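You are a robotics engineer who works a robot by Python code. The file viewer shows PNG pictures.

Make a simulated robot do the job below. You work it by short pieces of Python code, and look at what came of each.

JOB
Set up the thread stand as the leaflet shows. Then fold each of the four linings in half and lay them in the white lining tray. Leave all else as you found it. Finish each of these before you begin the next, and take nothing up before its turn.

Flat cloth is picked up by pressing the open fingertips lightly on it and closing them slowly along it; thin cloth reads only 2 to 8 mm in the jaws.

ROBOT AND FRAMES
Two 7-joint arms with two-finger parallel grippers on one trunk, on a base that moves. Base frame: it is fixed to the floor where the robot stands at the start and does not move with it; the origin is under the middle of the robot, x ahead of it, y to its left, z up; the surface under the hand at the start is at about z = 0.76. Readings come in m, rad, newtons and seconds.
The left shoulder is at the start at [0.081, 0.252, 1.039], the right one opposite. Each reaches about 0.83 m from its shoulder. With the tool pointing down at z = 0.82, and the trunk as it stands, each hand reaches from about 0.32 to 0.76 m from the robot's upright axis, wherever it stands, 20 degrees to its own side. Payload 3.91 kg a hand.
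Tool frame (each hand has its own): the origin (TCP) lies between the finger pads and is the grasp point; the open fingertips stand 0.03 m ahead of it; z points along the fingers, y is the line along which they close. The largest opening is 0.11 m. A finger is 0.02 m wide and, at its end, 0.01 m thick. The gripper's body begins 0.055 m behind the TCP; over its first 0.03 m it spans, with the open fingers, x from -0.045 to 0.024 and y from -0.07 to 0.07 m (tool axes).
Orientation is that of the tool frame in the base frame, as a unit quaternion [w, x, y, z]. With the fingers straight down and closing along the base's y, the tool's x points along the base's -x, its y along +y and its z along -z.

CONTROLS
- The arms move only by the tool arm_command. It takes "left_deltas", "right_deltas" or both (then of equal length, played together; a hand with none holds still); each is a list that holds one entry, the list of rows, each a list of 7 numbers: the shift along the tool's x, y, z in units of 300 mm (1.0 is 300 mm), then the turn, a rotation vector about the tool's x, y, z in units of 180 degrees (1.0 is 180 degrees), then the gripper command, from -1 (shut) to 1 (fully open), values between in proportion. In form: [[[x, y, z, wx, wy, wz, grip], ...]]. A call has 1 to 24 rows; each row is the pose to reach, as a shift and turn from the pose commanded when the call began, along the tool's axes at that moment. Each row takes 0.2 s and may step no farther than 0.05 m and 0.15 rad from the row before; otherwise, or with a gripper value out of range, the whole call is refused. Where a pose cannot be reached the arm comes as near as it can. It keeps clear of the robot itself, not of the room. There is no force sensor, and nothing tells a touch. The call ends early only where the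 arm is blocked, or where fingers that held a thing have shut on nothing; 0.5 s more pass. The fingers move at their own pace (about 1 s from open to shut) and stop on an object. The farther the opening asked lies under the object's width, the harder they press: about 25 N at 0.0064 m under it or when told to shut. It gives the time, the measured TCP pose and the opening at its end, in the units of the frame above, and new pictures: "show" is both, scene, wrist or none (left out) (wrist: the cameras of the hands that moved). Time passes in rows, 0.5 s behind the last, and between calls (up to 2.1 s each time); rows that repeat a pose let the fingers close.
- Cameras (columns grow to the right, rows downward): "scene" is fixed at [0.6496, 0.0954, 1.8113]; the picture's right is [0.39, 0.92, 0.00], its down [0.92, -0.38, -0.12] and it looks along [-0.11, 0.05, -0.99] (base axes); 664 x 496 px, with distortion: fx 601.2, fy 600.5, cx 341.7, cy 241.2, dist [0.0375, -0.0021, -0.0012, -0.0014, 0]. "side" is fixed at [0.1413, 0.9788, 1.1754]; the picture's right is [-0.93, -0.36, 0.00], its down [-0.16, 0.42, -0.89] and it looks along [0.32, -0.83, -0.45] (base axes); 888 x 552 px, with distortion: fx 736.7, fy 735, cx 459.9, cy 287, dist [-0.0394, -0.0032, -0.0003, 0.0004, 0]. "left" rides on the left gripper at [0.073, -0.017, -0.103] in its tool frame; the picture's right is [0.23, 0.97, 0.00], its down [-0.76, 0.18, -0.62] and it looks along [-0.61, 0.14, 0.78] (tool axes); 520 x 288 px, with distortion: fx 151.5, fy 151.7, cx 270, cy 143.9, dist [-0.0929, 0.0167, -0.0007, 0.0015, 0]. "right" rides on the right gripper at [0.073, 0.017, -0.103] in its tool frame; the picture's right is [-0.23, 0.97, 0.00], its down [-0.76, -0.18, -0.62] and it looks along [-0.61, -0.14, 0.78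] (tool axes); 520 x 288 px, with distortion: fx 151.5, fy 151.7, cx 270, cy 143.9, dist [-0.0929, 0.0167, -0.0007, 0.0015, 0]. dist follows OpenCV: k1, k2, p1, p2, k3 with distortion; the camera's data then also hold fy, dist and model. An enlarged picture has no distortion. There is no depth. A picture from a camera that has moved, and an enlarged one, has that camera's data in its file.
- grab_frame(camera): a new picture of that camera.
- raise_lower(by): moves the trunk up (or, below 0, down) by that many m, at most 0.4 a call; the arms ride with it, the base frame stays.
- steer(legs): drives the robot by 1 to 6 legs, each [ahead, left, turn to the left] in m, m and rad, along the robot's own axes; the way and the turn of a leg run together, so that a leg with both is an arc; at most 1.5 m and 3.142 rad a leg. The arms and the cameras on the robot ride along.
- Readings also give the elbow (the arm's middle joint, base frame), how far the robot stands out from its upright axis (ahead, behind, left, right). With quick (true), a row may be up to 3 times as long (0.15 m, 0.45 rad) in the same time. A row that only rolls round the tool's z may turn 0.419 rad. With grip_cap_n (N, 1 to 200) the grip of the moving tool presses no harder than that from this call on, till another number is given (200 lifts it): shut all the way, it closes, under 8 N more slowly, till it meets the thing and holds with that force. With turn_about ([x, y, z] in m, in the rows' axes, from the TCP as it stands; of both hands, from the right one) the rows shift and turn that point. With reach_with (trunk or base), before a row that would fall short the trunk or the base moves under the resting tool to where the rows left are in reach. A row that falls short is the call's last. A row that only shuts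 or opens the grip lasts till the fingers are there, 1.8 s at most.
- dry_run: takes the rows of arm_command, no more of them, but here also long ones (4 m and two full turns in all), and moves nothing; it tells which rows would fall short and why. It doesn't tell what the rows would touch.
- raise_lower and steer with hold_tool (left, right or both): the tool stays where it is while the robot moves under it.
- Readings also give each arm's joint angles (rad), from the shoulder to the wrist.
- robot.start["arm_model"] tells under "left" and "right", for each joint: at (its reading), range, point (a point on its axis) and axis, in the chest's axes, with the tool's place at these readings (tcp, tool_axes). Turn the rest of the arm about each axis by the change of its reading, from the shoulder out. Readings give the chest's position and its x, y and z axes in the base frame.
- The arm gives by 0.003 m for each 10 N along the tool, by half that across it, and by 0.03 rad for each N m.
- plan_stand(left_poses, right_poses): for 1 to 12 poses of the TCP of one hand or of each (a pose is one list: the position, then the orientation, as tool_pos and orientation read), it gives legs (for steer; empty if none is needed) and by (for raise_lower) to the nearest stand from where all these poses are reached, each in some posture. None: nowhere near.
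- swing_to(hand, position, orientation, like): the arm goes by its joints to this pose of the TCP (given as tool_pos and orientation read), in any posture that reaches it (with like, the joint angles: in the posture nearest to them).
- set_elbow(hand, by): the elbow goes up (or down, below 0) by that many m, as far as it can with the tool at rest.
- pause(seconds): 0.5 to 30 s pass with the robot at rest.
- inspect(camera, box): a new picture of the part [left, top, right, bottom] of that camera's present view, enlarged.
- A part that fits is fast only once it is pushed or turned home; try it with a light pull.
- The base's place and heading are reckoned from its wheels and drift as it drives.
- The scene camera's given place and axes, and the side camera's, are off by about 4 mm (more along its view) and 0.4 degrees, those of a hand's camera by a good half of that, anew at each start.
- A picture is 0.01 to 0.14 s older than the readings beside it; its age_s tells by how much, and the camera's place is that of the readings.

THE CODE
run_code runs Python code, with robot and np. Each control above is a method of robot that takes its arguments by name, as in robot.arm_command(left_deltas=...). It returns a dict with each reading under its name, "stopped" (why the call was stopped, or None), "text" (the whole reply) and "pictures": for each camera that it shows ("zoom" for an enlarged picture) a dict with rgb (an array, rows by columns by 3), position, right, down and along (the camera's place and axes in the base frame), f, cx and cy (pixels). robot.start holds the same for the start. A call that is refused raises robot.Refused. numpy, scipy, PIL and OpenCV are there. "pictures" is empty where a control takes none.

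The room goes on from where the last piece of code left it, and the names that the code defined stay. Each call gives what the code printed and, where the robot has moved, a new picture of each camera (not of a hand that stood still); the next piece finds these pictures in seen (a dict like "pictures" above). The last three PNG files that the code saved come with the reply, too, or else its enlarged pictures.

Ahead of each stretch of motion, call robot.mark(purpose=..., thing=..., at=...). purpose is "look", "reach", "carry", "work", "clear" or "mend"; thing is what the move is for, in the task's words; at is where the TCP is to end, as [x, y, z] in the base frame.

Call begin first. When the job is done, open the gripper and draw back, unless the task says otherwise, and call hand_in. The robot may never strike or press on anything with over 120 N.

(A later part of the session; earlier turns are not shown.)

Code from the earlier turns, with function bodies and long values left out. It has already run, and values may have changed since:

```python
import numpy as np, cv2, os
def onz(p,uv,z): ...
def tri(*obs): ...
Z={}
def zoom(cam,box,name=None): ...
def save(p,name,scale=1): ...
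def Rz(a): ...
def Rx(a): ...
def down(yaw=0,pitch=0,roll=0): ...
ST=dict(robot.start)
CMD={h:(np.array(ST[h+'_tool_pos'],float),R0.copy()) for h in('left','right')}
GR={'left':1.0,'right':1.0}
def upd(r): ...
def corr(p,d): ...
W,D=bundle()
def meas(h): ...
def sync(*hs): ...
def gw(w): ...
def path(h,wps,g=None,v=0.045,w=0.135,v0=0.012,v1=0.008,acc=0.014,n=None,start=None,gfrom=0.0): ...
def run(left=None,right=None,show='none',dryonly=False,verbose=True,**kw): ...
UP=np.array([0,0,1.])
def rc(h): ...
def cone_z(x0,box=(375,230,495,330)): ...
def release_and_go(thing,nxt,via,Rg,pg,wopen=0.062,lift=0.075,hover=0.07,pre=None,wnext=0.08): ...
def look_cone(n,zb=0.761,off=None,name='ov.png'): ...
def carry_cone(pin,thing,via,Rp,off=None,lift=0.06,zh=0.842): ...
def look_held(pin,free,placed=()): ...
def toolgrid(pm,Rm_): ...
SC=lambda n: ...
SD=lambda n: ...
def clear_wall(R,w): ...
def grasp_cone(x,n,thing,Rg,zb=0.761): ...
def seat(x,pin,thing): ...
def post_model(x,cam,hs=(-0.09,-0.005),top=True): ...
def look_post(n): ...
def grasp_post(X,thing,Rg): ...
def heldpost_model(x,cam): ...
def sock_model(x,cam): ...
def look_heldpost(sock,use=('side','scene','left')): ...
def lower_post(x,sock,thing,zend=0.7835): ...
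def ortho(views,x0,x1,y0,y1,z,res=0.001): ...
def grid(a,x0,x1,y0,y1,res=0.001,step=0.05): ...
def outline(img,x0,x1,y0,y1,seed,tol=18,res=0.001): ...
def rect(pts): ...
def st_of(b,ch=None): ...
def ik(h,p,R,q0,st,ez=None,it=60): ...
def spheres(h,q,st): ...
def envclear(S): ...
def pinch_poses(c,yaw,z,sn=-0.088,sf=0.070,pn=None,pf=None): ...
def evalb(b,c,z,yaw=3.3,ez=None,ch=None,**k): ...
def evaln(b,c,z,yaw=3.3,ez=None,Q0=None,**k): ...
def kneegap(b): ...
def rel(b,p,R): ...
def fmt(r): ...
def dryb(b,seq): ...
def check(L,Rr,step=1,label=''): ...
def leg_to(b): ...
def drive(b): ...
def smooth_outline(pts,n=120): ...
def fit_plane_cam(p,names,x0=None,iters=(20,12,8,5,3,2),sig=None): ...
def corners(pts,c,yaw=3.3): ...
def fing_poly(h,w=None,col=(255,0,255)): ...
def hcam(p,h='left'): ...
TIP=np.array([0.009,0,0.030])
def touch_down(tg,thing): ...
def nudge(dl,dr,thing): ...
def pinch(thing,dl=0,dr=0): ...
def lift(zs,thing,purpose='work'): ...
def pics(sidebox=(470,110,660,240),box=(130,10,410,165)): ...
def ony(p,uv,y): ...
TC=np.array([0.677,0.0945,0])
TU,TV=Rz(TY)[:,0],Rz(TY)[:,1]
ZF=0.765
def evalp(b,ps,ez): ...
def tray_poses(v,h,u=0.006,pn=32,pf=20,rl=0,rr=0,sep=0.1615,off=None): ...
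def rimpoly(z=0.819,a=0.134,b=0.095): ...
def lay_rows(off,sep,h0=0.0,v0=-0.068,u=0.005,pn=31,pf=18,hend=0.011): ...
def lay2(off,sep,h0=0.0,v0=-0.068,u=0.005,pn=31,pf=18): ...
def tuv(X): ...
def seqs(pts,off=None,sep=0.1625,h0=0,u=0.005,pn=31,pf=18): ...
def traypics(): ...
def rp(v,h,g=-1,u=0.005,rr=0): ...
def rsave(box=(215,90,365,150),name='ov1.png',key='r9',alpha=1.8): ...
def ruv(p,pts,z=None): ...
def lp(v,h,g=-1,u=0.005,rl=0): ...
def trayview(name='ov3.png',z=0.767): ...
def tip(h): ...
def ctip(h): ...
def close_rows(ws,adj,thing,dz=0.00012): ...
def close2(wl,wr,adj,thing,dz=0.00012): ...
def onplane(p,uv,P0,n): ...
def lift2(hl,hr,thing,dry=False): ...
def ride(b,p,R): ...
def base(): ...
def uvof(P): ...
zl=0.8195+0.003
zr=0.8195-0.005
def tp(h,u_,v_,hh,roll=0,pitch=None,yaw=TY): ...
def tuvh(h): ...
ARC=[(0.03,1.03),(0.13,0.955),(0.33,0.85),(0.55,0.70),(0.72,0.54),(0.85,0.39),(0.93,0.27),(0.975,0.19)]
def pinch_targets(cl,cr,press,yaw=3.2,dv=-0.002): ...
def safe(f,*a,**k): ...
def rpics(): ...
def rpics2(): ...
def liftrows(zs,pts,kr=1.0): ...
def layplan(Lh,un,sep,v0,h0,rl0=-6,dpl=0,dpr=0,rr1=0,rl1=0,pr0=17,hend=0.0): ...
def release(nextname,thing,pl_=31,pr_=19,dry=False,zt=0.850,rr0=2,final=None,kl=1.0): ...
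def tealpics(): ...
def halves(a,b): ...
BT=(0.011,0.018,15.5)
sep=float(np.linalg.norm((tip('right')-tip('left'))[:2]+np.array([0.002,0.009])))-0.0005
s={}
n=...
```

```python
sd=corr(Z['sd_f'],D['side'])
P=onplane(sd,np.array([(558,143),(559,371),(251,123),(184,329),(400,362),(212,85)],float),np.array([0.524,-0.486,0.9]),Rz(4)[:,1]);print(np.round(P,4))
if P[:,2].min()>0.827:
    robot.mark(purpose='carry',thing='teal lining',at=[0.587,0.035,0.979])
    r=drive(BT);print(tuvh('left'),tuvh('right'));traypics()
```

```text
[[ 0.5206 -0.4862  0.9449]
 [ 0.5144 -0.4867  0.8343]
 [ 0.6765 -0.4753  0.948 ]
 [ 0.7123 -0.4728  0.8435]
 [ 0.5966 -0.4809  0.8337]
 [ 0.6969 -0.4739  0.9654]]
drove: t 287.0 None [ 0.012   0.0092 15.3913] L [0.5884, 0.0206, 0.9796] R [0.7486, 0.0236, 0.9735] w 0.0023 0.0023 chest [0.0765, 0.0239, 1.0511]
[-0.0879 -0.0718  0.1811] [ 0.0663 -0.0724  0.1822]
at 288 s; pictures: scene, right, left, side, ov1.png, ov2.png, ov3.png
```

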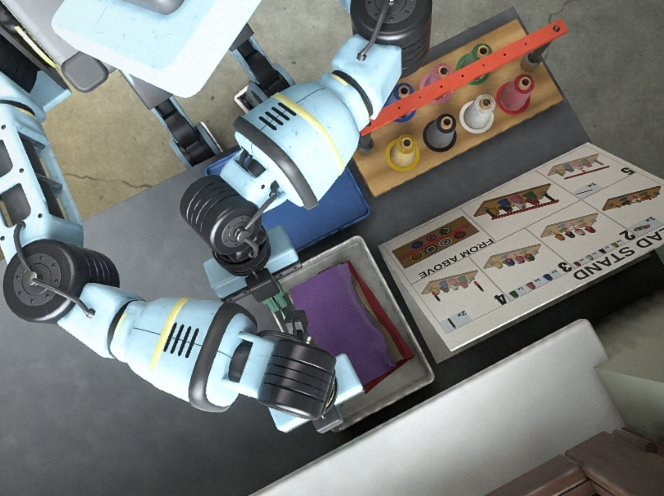

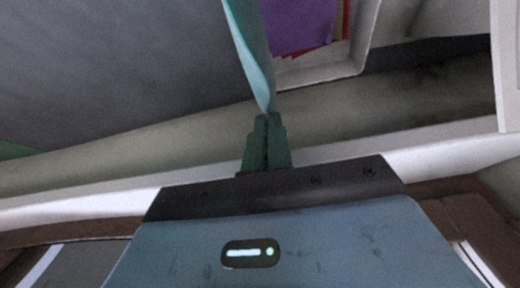

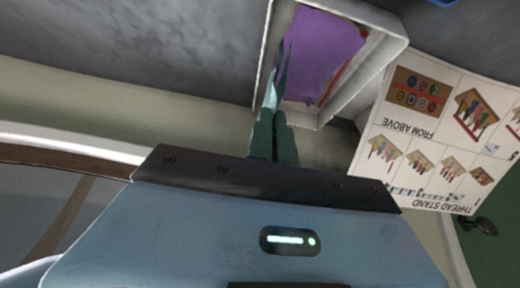

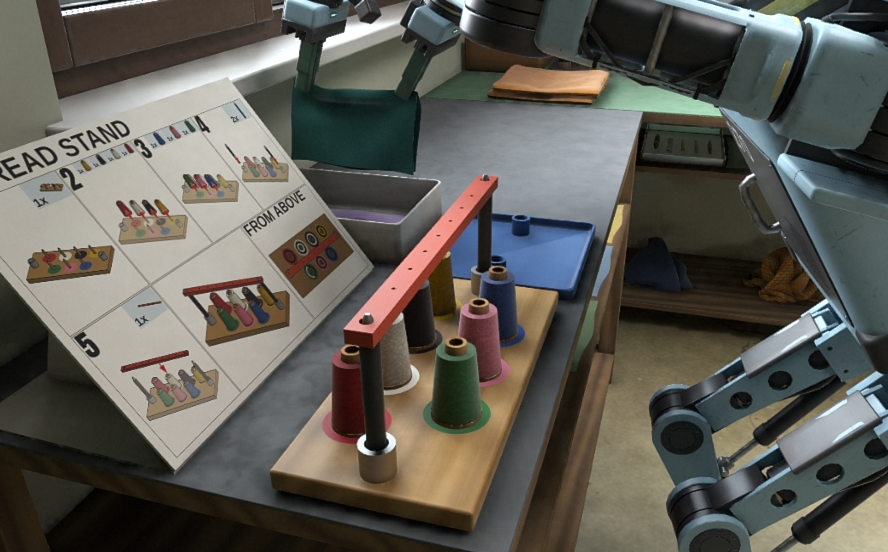

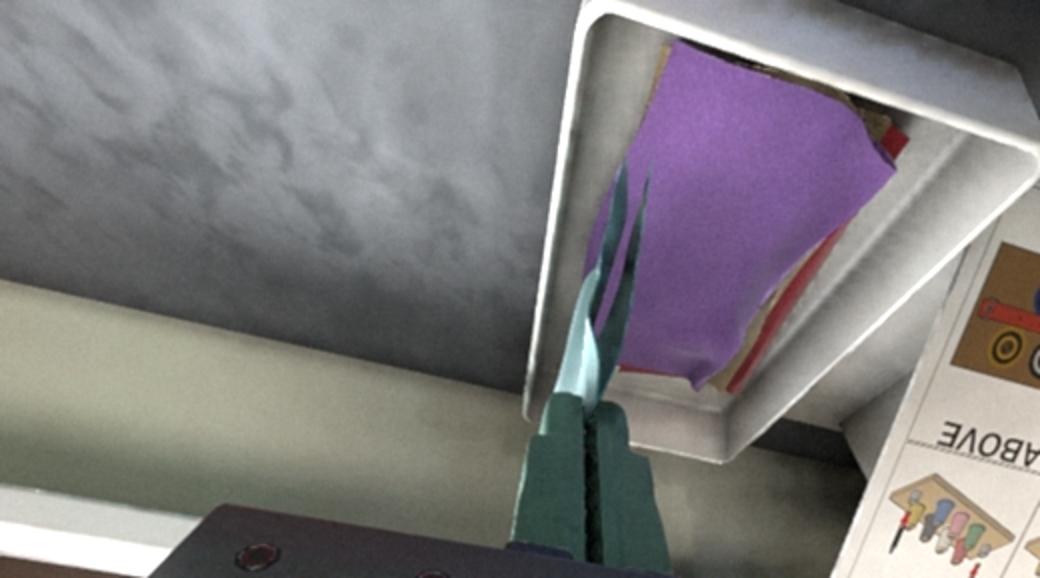

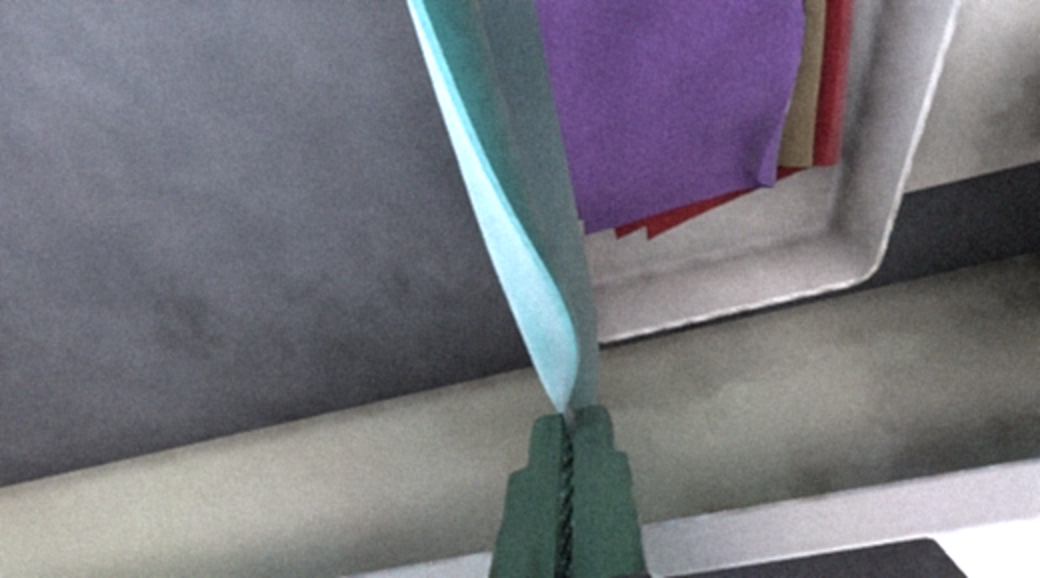

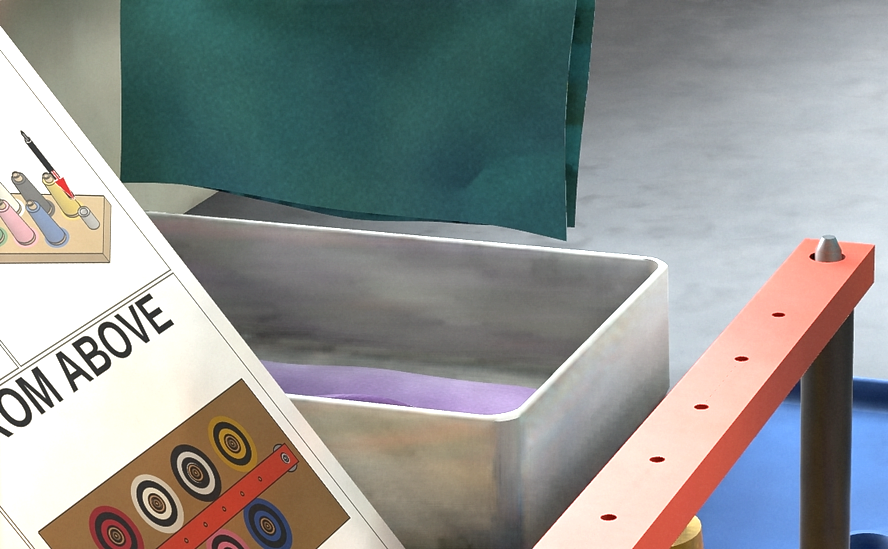

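```python
pl=hcam(Z['l8'],'left');pr=hcam(Z['r8'],'right')
print('L near rim',uvof(onz(pl,np.array([(660,22),(760,54),(880,97),(990,135)])/2,zl)))
print('L -v rim',uvof(onz(pl,np.array([(577,60),(556,200),(534,350)])/2,zl)))
print('L +v rim',uvof(onz(pl,np.array([(1000,205),(880,320),(750,441)])/2,zl)))
print('R +v rim',uvof(onz(pr,np.array([(952,15),(920,125),(890,225)])/2,zr)))
print('R far rim',uvof(onz(pr,np.array([(610,340),(720,316),(840,288)])/2,zr)))
sd=corr(Z['sd_f'],D['side'])
P=onplane(sd,np.array([(566,241),(575,227),(121,182),(400,221)],float),np.array([0.595,0.016,0.9]),TV);print(np.round(P,4),uvof(P))
P=onplane(sd,np.array([(330,394),(400,401)],float),TC+TV*0.035,TV);print('purple fold top',np.round(P,4),uvof(P))
LH={'left':0.109,'right':0.104};sep=float(tuvh('right')[0]-tuvh('left')[0])
for un,dpl,dpr,rr1,rl1 in[(-0.090,2,1,2,0),(-0.090,2,2,3,1)]:
    s1,s2=layplan(LH,un,sep,-0.066,0.002,dpl=dpl,dpr=dpr,rr1=rr1,rl1=rl1,pr0=16,hend=0.006)
    check(s1['left']+s2['left'],s1['right']+s2['right'],label=str((un,dpl,dpr,rr1,rl1)))
    run(s1['left']+s2['left'],s1['right']+s2['right'],dryonly=True)
```

```text
L near rim [[-126.8, -64.4], [-127.3, -28.0], [-126.7, 19.6], [-126.4, 66.4]]
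L -v rim [[-110.0, -89.9], [-56.7, -89.7], [49.7, -89.0]]
L +v rim [[-106.6, 94.6], [-39.6, 96.8], [100.0, 98.7]]
R +v rim [[31.1, 83.5], [64.4, 83.9], [105.1, 83.9]]
R far rim [[132.7, -61.5], [133.8, 2.0], [133.8, 66.7]]
[[0.5888 0.0155 0.8309]
 [0.5847 0.0152 0.8372]
 [0.7905 0.0314 0.839 ]
 [0.6621 0.0213 0.833 ]] [[-94.1, -71.8], [-98.3, -71.8], [108.2, -71.8], [-20.6, -71.8]]
purple fold top [[0.6399 0.1267 0.7972]
 [0.6107 0.1244 0.7975]] [[-34.4, 35.0], [-63.8, 35.0]]
(-0.09, 2, 1, 2, 0) {'-err': (-0.0, 0), 'bar': (0.023, 12), 'sill': (0.038, 6), 'leaf': (0.029, 12), 'arms': (0.02, 0)} end q {'left': array([ 2.17,  0.2 , -1.75,  1.66,  1.01, -1.27,  1.41]), 'right': array([ 2.07,  0.04, -1.51,  0.7 , -1.87,  1.32, -2.25])} elbows [array([0.336, 0.394, 1.041]), array([ 0.476, -0.109,  1.013])]
dry 13 rows: every row is in reach
(-0.09, 2, 2, 3, 1) {'-err': (-0.0, 0), 'bar': (0.024, 12), 'sill': (0.038, 6), 'leaf': (0.03, 12), 'arms': (0.02, 0)} end q {'left': array([ 2.18,  0.19, -1.75,  1.65,  1.02, -1.28,  1.4 ]), 'right': array([ 2.07,  0.07, -1.51,  0.76, -1.89,  1.3 , -2.22])} elbows [array([0.338, 0.391, 1.042]), array([ 0.478, -0.119,  1.011])]
dry 13 rows: every row is in reach
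at 288 s; pictures: scene, side
```

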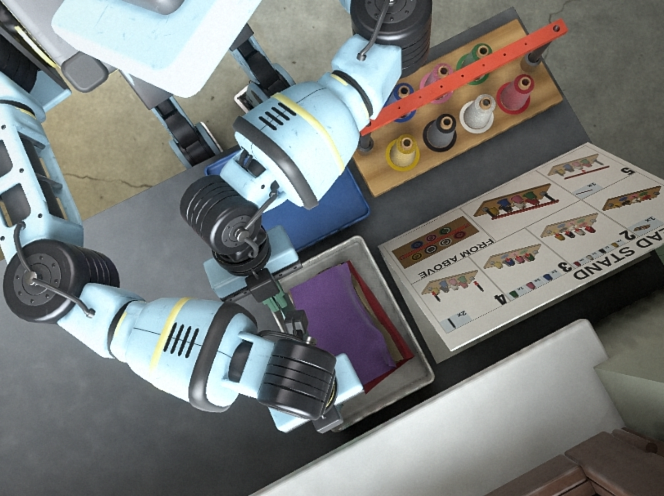

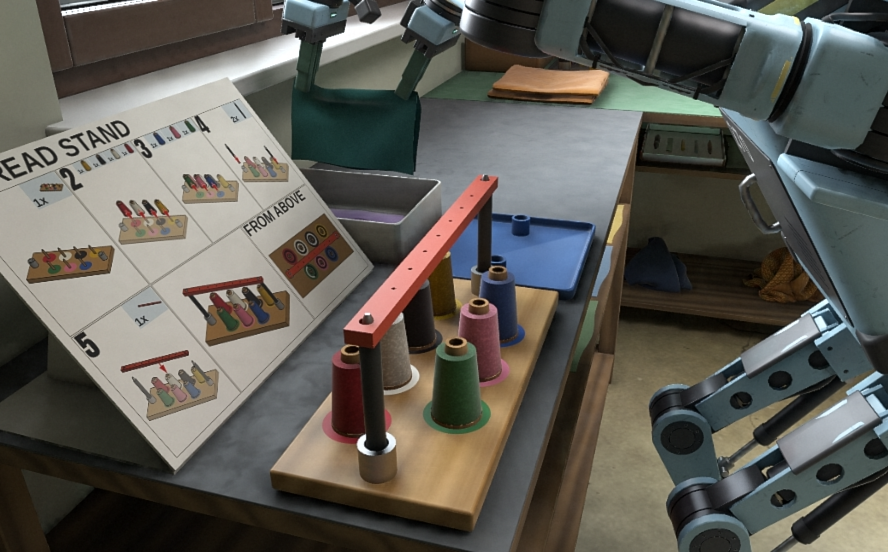

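```python
print(ST['left_elbow'],ST['left_joint angles'])
OFF={'left':np.array([0.002,0.003,0.003]),'right':np.array([0.002,-0.007,-0.005])}
def shifted(p,h):
    q=dict(p);o=OFF[h];q['position']=np.array(p['position'])-(TU*o[0]+TV*o[1]+UP*o[2]);return q
PL=shifted(pl,'left');PR=shifted(pr,'right')
sc=corr(zoom('scene',[285,245,425,400],'s9'),D['scene']);save(cv2.convertScaleAbs(sc['rgb'],alpha=2.0,beta=-20),'ov1.png')
save(cv2.convertScaleAbs(zoom('side',[320,190,420,240],'sd9')['rgb'],alpha=2.0),'ov2.png')
save(cv2.convertScaleAbs(zoom('left',[270,0,380,120],'l9')['rgb'],alpha=1.6),'ov3.png',2)
```

```text
[0.3508, 0.286, 1.117] [2.391, -0.129, -1.532, 1.309, 1.297, -1.475, 1.271]
at 288 s; pictures: ov1.png, ov2.png, ov3.png
```

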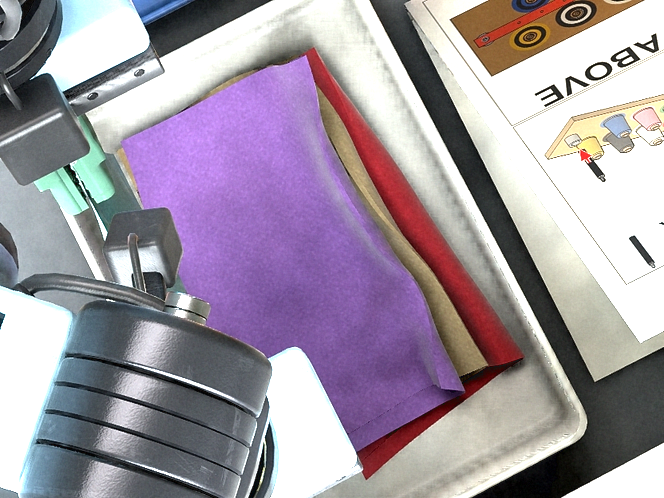

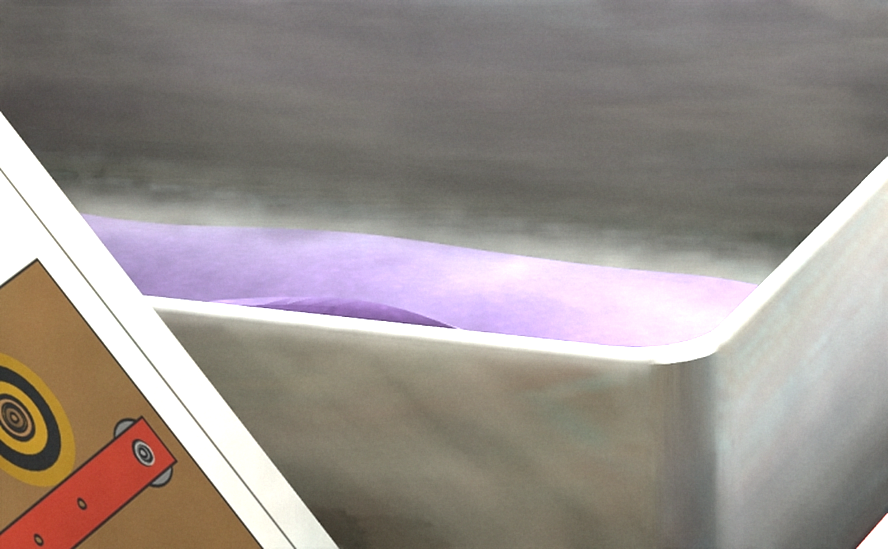

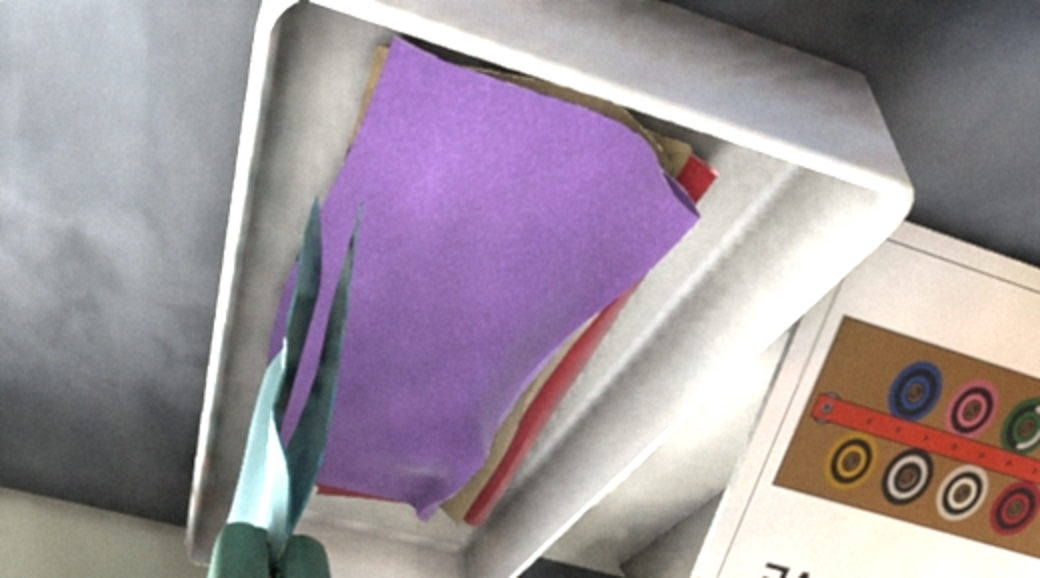

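```python
L9=shifted(hcam(Z['l9'],'left'),'left')
for nm,a,b in(('purple near fold',(700,216),(307,55)),('purple near free',(394,36),(122,140)),('red near fold',(718,174),(313,47)),('purple far fold',(424,521),(464,392)),('red far fold',(473,526),(524,358))):
    X,e=tri((L9,np.array(a)/2),(sc,np.array(b,float)));print(nm,uvof(X[None]),round(X[2]-ZF,4),e)
X,e=tri((PR,np.array((774,187))/2),(L9,np.array((424,521))/2));print('purple far fold LR',uvof(X[None]),round(X[2]-ZF,4),e)
```

```text
purple near fold [[-101.5, 53.6]] 0.0353 [0.0011, 0.0011]
purple near free [[-108.4, -54.7]] 0.0085 [0.001, 0.001]
red near fold [[-105.3, 59.4]] 0.0174 [0.0009, 0.0009]
purple far fold [[91.6, 46.1]] 0.0212 [0.0013, 0.0013]
red far fold [[92.1, 80.8]] 0.0153 [0.0035, 0.0035]
purple far fold LR [[83.2, 41.1]] 0.0285 [0.0, 0.0]
at 288 s; pictures: none, as the robot has not moved
```

```python
robot.mark(purpose='carry',thing='teal lining',at=list(meas('left')[0]))
r=upd(robot.set_elbow(hand='left',by=0.055));sync('left','right');print(r['stopped'],r['left_elbow'],r['left_joint angles'],tuvh('left'),tuvh('right'),r['left_width'],r['right_width'])
ARC0=list(ARC);ARC=[(a*0.97,b) for a,b in ARC0]
sep=float(tuvh('right')[0]-tuvh('left')[0])
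for un,dpl,dpr,rr1,rl1 in[(-0.090,2,1,6,2),(-0.090,2,1,9,4)]:
    s1,s2=layplan(LH,un,sep,-0.051,0.006,dpl=dpl,dpr=dpr,rr1=rr1,rl1=rl1,pr0=16,hend=0.016,rl0=-2)
    check(s1['left']+s2['left'],s1['right']+s2['right'],label=str((un,dpl,dpr,rr1,rl1)))
    run(s1['left']+s2['left'],s1['right']+s2['right'],dryonly=True)
for h in s2: print(h,[np.round(np.r_[(x[0]+x[1]@TIP-TC)@TU,(x[0]+x[1]@TIP-TC)@TV,(x[0]+x[1]@TIP)[2]-ZF]-OFF[h],3).tolist() for x in s1[h]+s2[h]])
```

```text
None [0.334, 0.2761, 1.17] [2.583, -0.145, -1.777, 1.309, 1.545, -1.267, 1.306] [-0.0884 -0.0695  0.181 ] [ 0.063  -0.0688  0.1824] 0.0023 0.0023
(-0.09, 2, 1, 6, 2) {'-err': (-0.0, 0), 'bar': (0.053, 12), 'sill': (0.038, 6), 'leaf': (0.024, 12), 'arms': (0.02, 0)} end q {'left': array([ 2.44,  0.13, -2.03,  1.67,  1.21, -1.06,  1.51]), 'right': array([ 2.07,  0.07, -1.48,  0.74, -1.85,  1.3 , -2.24])} elbows [array([0.334, 0.373, 1.122]), array([ 0.479, -0.118,  1.016])]
dry 13 rows: every row is in reach
(-0.09, 2, 1, 9, 4) {'-err': (-0.0, 0), 'bar': (0.055, 12), 'sill': (0.038, 6), 'leaf': (0.029, 12), 'arms': (0.02, 0)} end q {'left': array([ 2.45,  0.1 , -2.04,  1.65,  1.22, -1.08,  1.5 ]), 'right': array([ 2.06,  0.11, -1.46,  0.8 , -1.84,  1.27, -2.22])} elbows [array([0.336, 0.365, 1.124]), array([ 0.482, -0.131,  1.013])]
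dry 13 rows: every row is in reach
left [[-0.089, -0.062, 0.18], [-0.09, -0.053, 0.172], [-0.09, -0.051, 0.154], [-0.09, -0.051, 0.14], [-0.09, -0.051, 0.13], [-0.09, -0.048, 0.118], [-0.09, -0.037, 0.11], [-0.09, -0.016, 0.1], [-0.09, 0.007, 0.087], [-0.09, 0.025, 0.073], [-0.09, 0.039, 0.059], [-0.09, 0.047, 0.048], [-0.09, 0.052, 0.041]]
right [[0.062, -0.061, 0.181], [0.062, -0.052, 0.17], [0.061, -0.051, 0.151], [0.061, -0.051, 0.135], [0.061, -0.051, 0.125], [0.061, -0.048, 0.113], [0.061, -0.038, 0.106], [0.061, -0.018, 0.096], [0.061, 0.004, 0.083], [0.061, 0.022, 0.07], [0.061, 0.035, 0.057], [0.061, 0.043, 0.047], [0.061, 0.047, 0.04]]
at 289 s; pictures: scene, side
```

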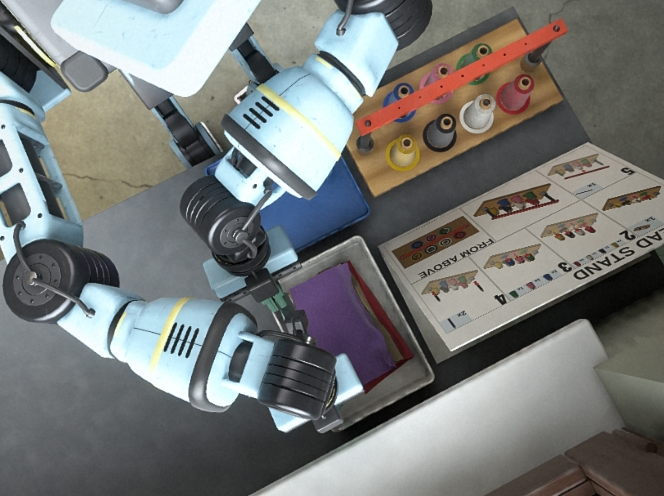

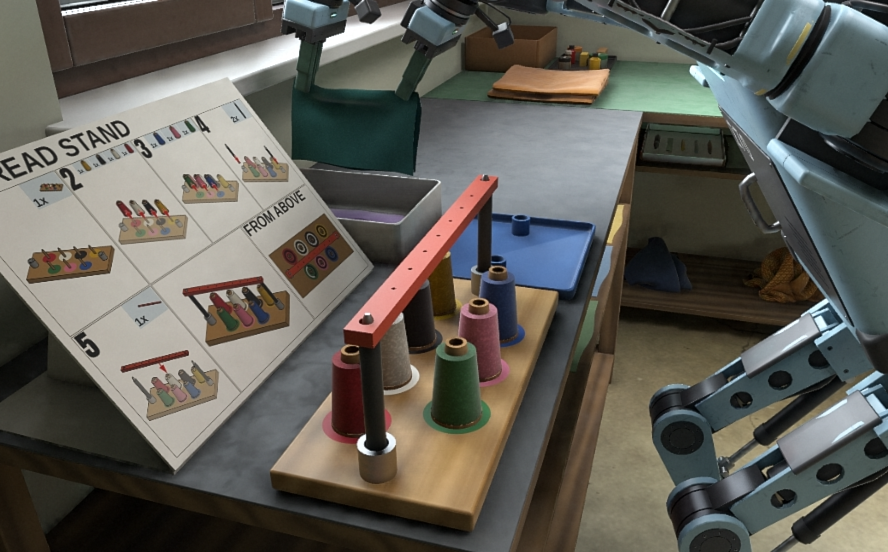

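```python
print(tuvh('left'),tuvh('right'),ST['left_width'],ST['right_width'],GR,sep)
s1,s2=layplan(LH,-0.090,sep,-0.054,0.006,dpl=2,dpr=1,rr1=6,rl1=1,pr0=16,hend=0.016,rl0=-2)
check(s1['left']+s2['left'],s1['right']+s2['right'])
assert 'every row' in run(s1['left']+s2['left'],s1['right']+s2['right'],dryonly=True)
robot.mark(purpose='carry',thing='teal lining',at=list(s2['left'][-1][0]))
run(s1['left']+s2['left'][:1],s1['right']+s2['right'][:1]);print(tuvh('left'),tuvh('right'))
traypics()
```

```text
[-0.0884 -0.0695  0.181 ] [ 0.063  -0.0688  0.1824] 0.0023 0.0023 {'left': -1, 'right': -1} 0.1514
 {'-err': (-0.0, 0), 'bar': (0.053, 12), 'sill': (0.038, 6), 'leaf': (0.026, 12), 'arms': (0.02, 0)} end q {'left': array([ 2.44,  0.13, -2.03,  1.67,  1.21, -1.04,  1.51]), 'right': array([ 2.07,  0.08, -1.48,  0.76, -1.85,  1.3 , -2.24])} elbows [array([0.334, 0.373, 1.121]), array([ 0.48 , -0.122,  1.016])]
dry 13 rows: every row is in reach
left t 290.7 rows 6 pos [0.5851 0.0402 0.9173] err mm [-0.6 -0.2  0.6] rot err deg [0.31 0.1  0.06] w 0.0023 q [2.503, -0.084, -1.852, 1.435, 1.442, -1.169, 1.408] elbow [0.342, 0.2999, 1.144]
right t 290.7 rows 6 pos [0.7452 0.042  0.9042] err mm [ 0.1  0.4 -0.3] rot err deg [0.06 0.03 0.17] w 0.0023 q [2.192, 0.304, -1.475, 0.995, -1.812, 1.496, -2.267] elbow [0.493, -0.1958, 1.0549]
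[-0.0907 -0.0508  0.1188] [ 0.0615 -0.0505  0.1129]
at 291 s; pictures: scene, right, left, side, ov1.png, ov2.png, ov3.png
```

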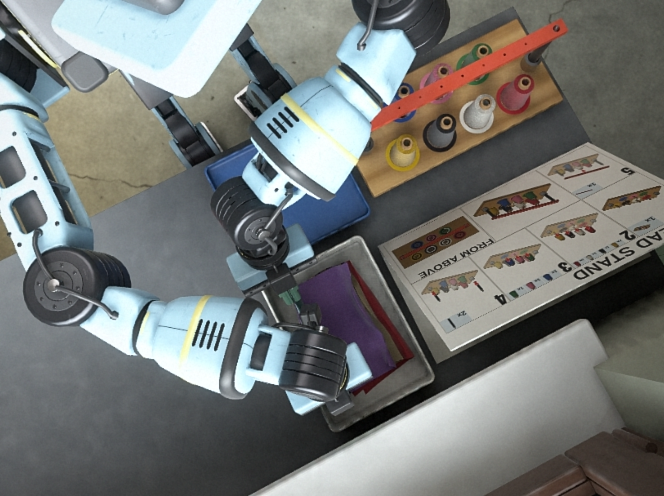

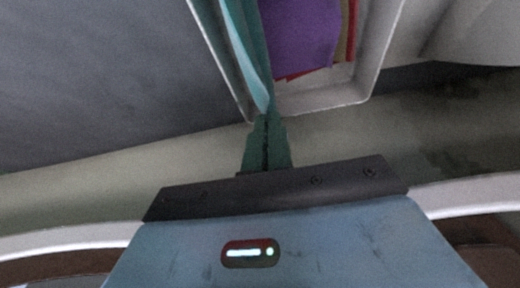

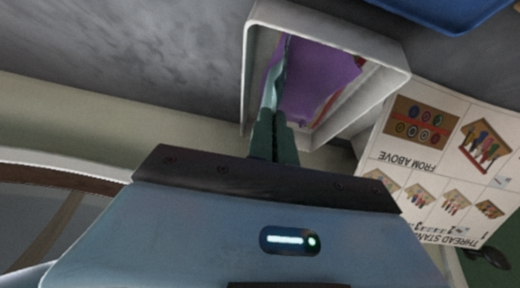

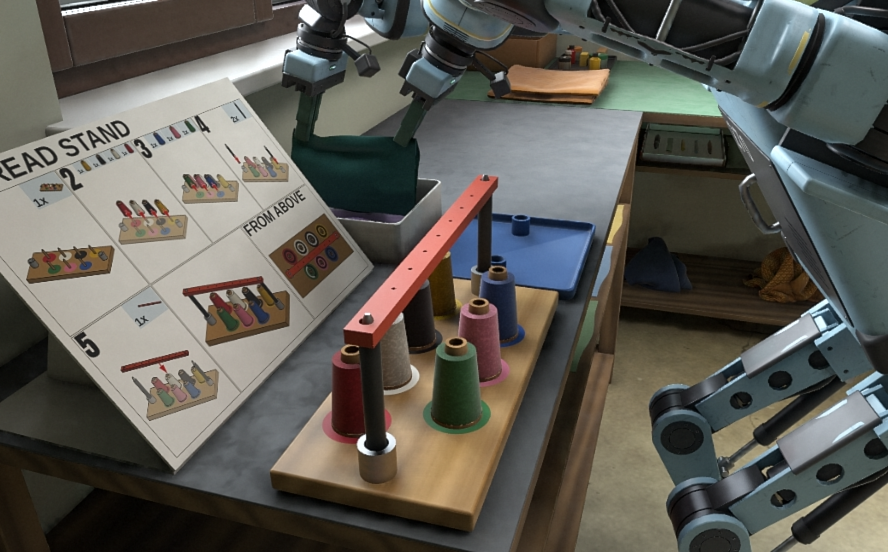

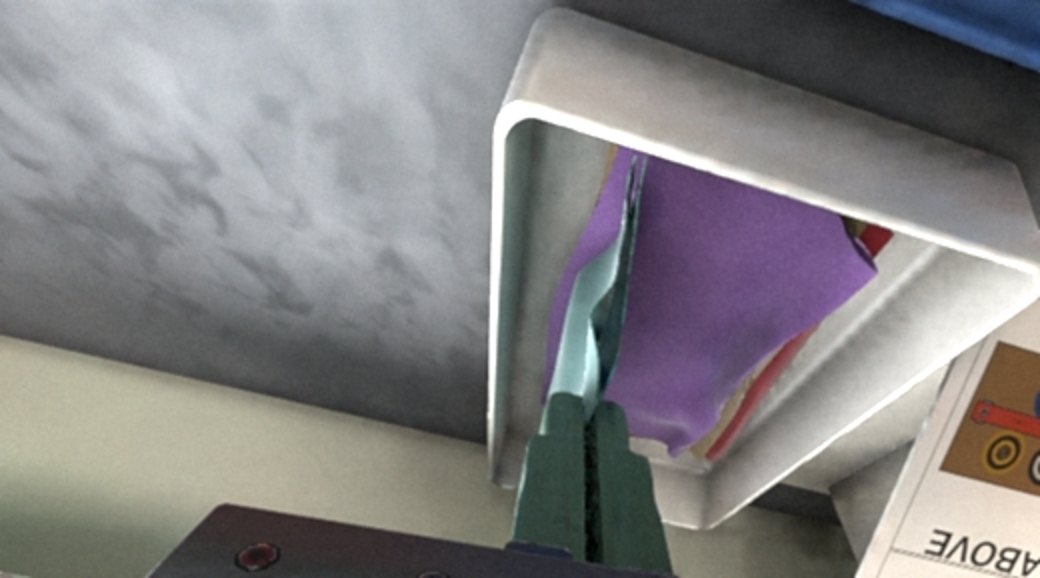

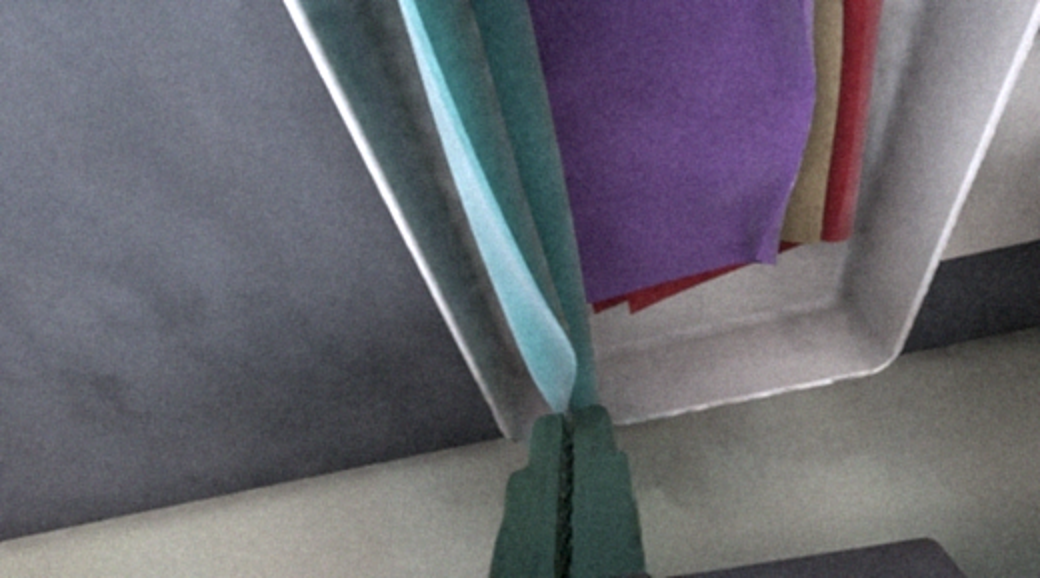

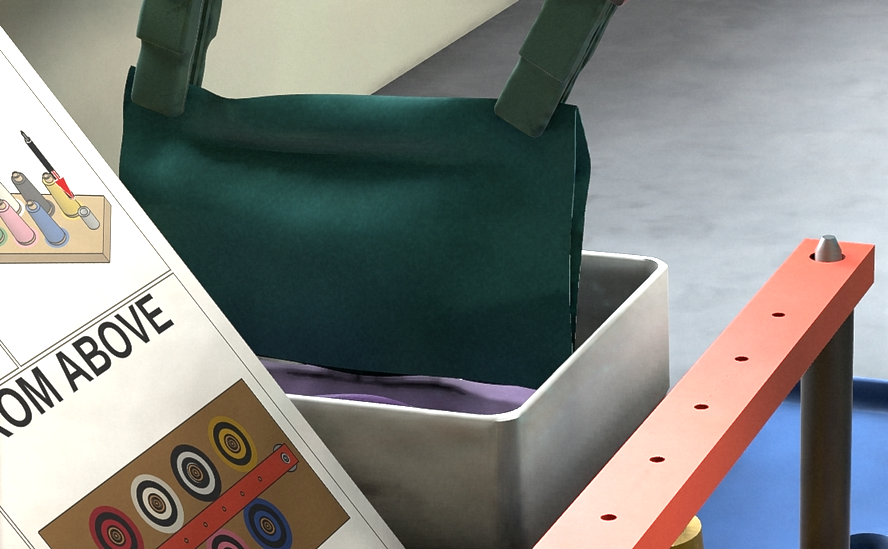

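```python
_,s2=layplan(LH,-0.090,sep,-0.054,0.004,dpl=2,dpr=1,rr1=6,rl1=1,pr0=16,hend=0.017,rl0=-2)
s2={h:s[1:] for h,s in s2.items()}
assert 'every row' in run(s2['left'],s2['right'],dryonly=True)
robot.mark(purpose='carry',thing='teal lining',at=list(s2['left'][-1][0]))
run(s2['left'],s2['right']);print(tuvh('left'),tuvh('right'))
traypics()
```

```text
dry 7 rows: every row is in reach
left t 293.1 rows 7 pos [0.5761 0.1388 0.8391] err mm [-0.9  0.5  1. ] rot err deg [0.04 0.61 0.1 ] w 0.0023 q [2.44, 0.129, -2.025, 1.665, 1.227, -1.045, 1.504] elbow [0.3338, 0.373, 1.121]
right t 293.1 rows 7 pos [0.7376 0.1335 0.8297] err mm [ 0.2  0.1 -0.4] rot err deg [-0.07  0.04  0.1 ] w 0.0023 q [2.073, 0.075, -1.484, 0.752, -1.85, 1.299, -2.239] elbow [0.4801, -0.1209, 1.0151]
[-0.0912  0.0497  0.0408] [0.0616 0.0444 0.0385]
at 293 s; pictures: scene, right, left, side, ov1.png, ov2.png, ov3.png
```

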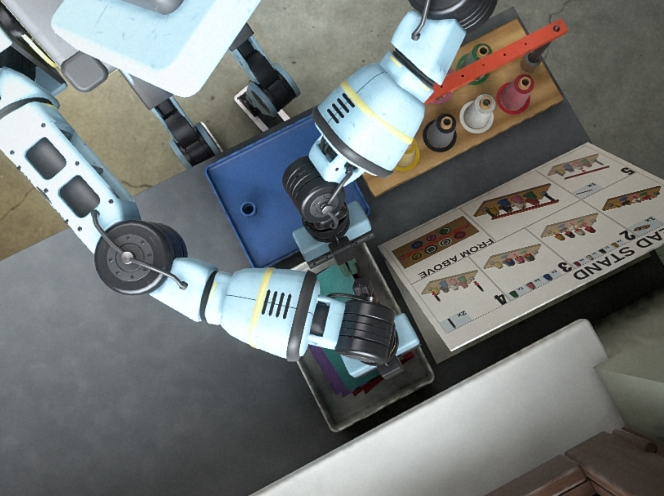

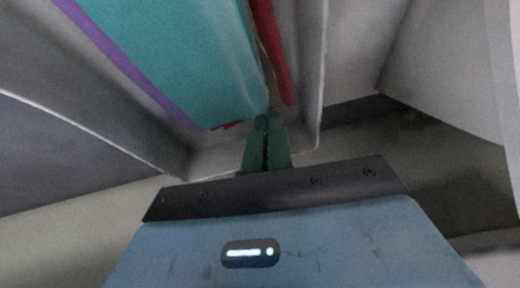

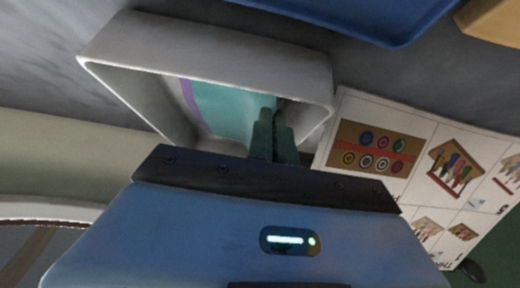

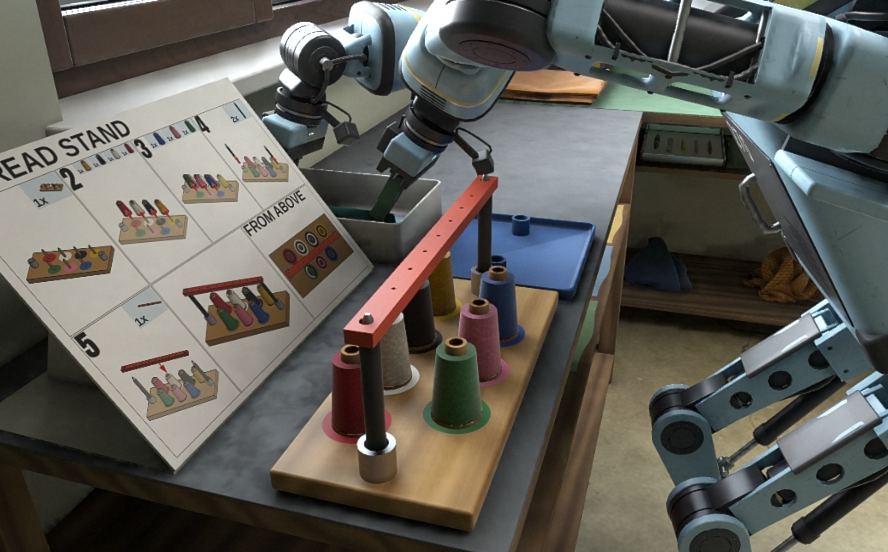

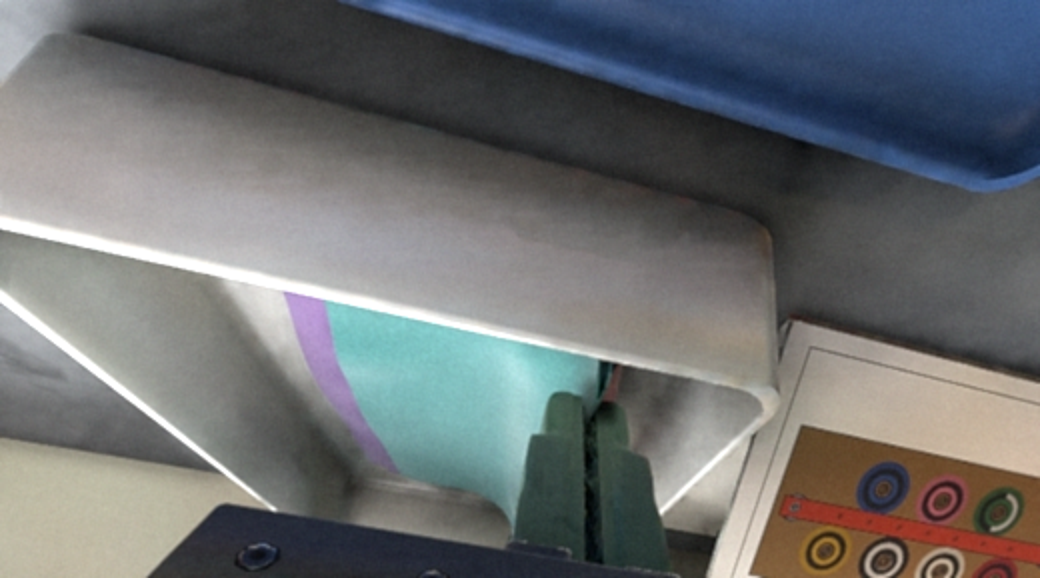

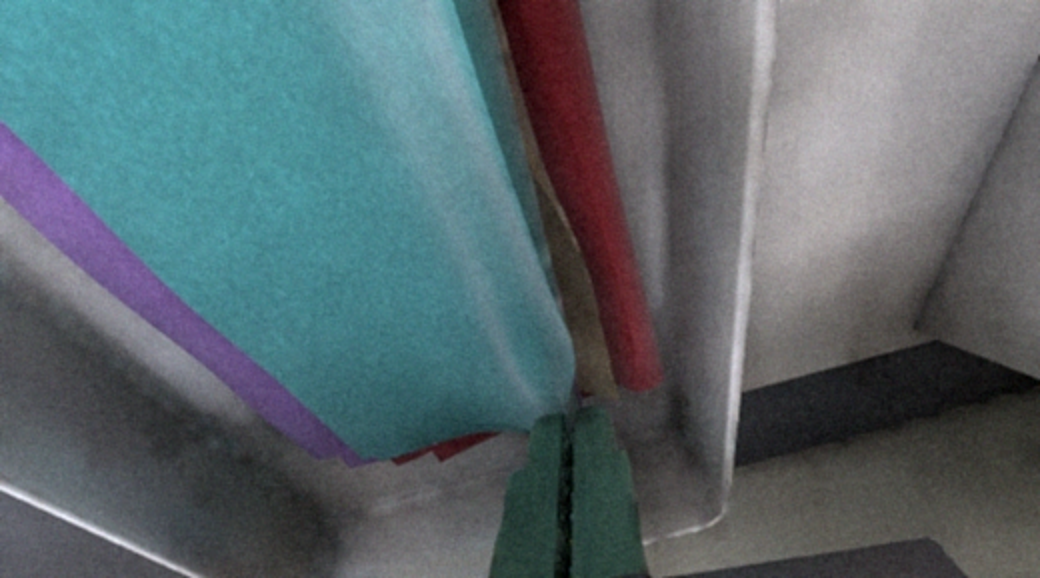

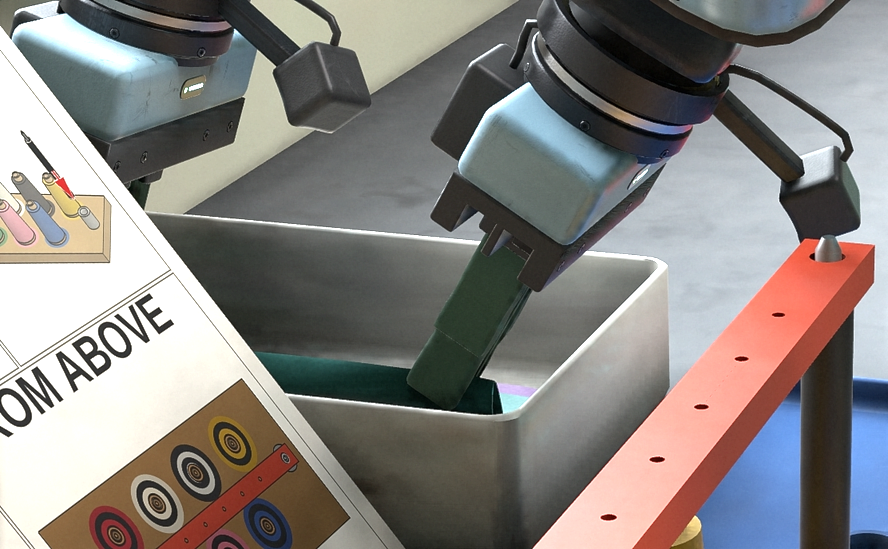

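```python
s={};n=None
fin={'left':tp('left',-0.225,-0.035,0.150,0,28),'right':tp('right',-0.060,-0.230,0.155,0,12)}
for h,pt,ro,k in(('left',32,1,0),('right',17,6,1)):
    c=tuvh(h)
    s[h]=[(*tp(h,c[0],c[1]+dv,c[2]+dh,ro+k*dr,pt),gw(w)) for dv,dh,w,dr in[(0.001,0.000,0.020,0),(0.003,0.002,0.030,1),(0.005,0.007,0.032,2),(0.005,0.016,0.032,2.5),(0.002,0.030,0.034,2.5)]]
for h in('right','left'):
    st=s[h][-1][:2];P=fin[h];mid=(st[0]+(P[0]-st[0])*[0.15,0.25,0.55],st[1])
    t_=path(h,[mid,P],g=1,v=0.04,v0=0.016,start=st,n=n);n=len(t_);t_[0]=(*t_[0][:2],gw(0.04));t_[1]=(*t_[1][:2],gw(0.06));s[h]+=t_
check(s['left'],s['right']);t_=run(s['left'],s['right'],dryonly=True)
for h in s: print(h,[np.round(np.r_[(x[0]+x[1]@TIP-TC)@TU,(x[0]+x[1]@TIP-TC)@TV,(x[0]+x[1]@TIP)[2]-ZF]-OFF[h],3).tolist() for x in s[h]])
```

```text
{'-err': (-0.0, 0), 'bar': (0.052, 0), 'sill': (0.04, 3), 'leaf': (0.022, 3), 'arms': (0.031, 0)} end q {'left': array([ 2.69,  0.03, -1.78,  1.92,  1.52, -1.28,  1.73]), 'right': array([ 2.23,  0.95, -1.4 ,  1.76, -1.66,  1.68, -2.16])} elbows [array([0.311, 0.329, 1.204]), array([ 0.436, -0.4  ,  1.061])]
dry 15 rows: every row is in reach
left [[-0.091, 0.051, 0.041], [-0.091, 0.053, 0.043], [-0.091, 0.055, 0.048], [-0.091, 0.055, 0.057], [-0.091, 0.052, 0.071], [-0.094, 0.047, 0.082], [-0.1, 0.04, 0.098], [-0.111, 0.03, 0.114], [-0.128, 0.017, 0.127], [-0.148, 0.004, 0.136], [-0.169, -0.007, 0.143], [-0.19, -0.018, 0.147], [-0.206, -0.026, 0.149], [-0.218, -0.032, 0.15], [-0.225, -0.035, 0.15]]
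right [[0.062, 0.045, 0.038], [0.062, 0.047, 0.04], [0.062, 0.049, 0.045], [0.062, 0.049, 0.054], [0.062, 0.046, 0.068], [0.058, 0.031, 0.083], [0.051, 0.005, 0.102], [0.04, -0.027, 0.118], [0.027, -0.06, 0.129], [0.012, -0.094, 0.138], [-0.005, -0.128, 0.145], [-0.022, -0.162, 0.151], [-0.04, -0.194, 0.154], [-0.053, -0.218, 0.155], [-0.06, -0.23, 0.155]]
at 293 s; pictures: scene, side
```

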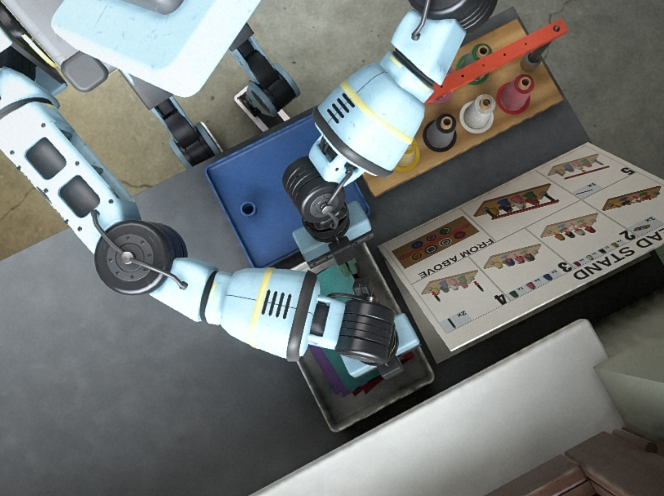

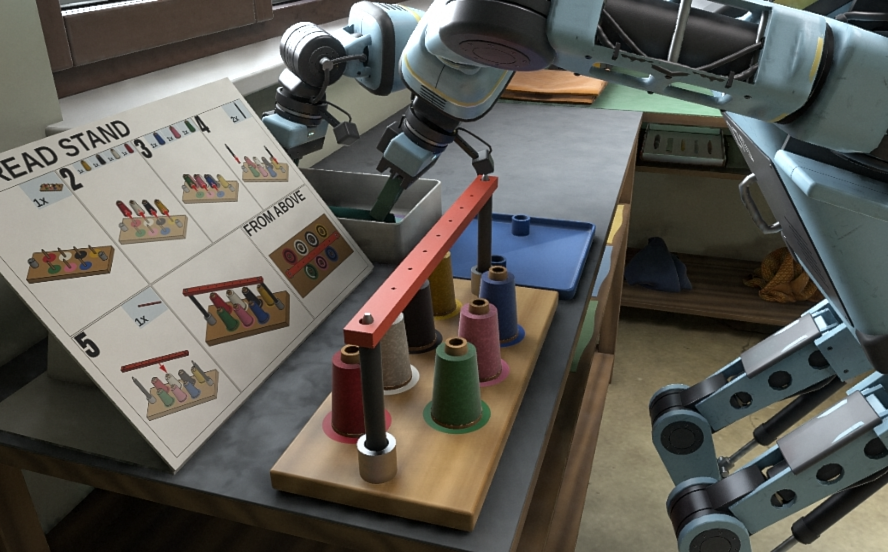

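```python
robot.mark(purpose='clear',thing='teal lining',at=list(s['left'][-1][0]))
run(s['left'],s['right'])
vt=trayview('ov1.png',0.785)
save(cv2.convertScaleAbs(zoom('side',[280,140,460,255],'sd9')['rgb'],alpha=1.7),'ov2.png')
save(cv2.convertScaleAbs(zoom('right',[290,10,520,160],'r9')['rgb'],alpha=1.3),'ov3.png',2)
```

```text
left t 296.6 rows 15 pos [0.4499 0.0446 0.9498] err mm [-1.2 -0.   1.1] rot err deg [0.16 0.21 0.03] w 0.1099 q [2.679, 0.03, -1.761, 1.918, 1.518, -1.297, 1.723] elbow [0.3129, 0.3309, 1.2]
right t 296.6 rows 15 pos [ 0.6407 -0.1471  0.9455] err mm [ 0.4 -1.  -0.7] rot err deg [-0.02 -0.17  0.11] w 0.1099 q [2.218, 0.951, -1.379, 1.759, -1.669, 1.684, -2.164] elbow [0.436, -0.401, 1.0579]
at 297 s; pictures: scene, right, left, side, ov1.png, ov2.png, ov3.png
```

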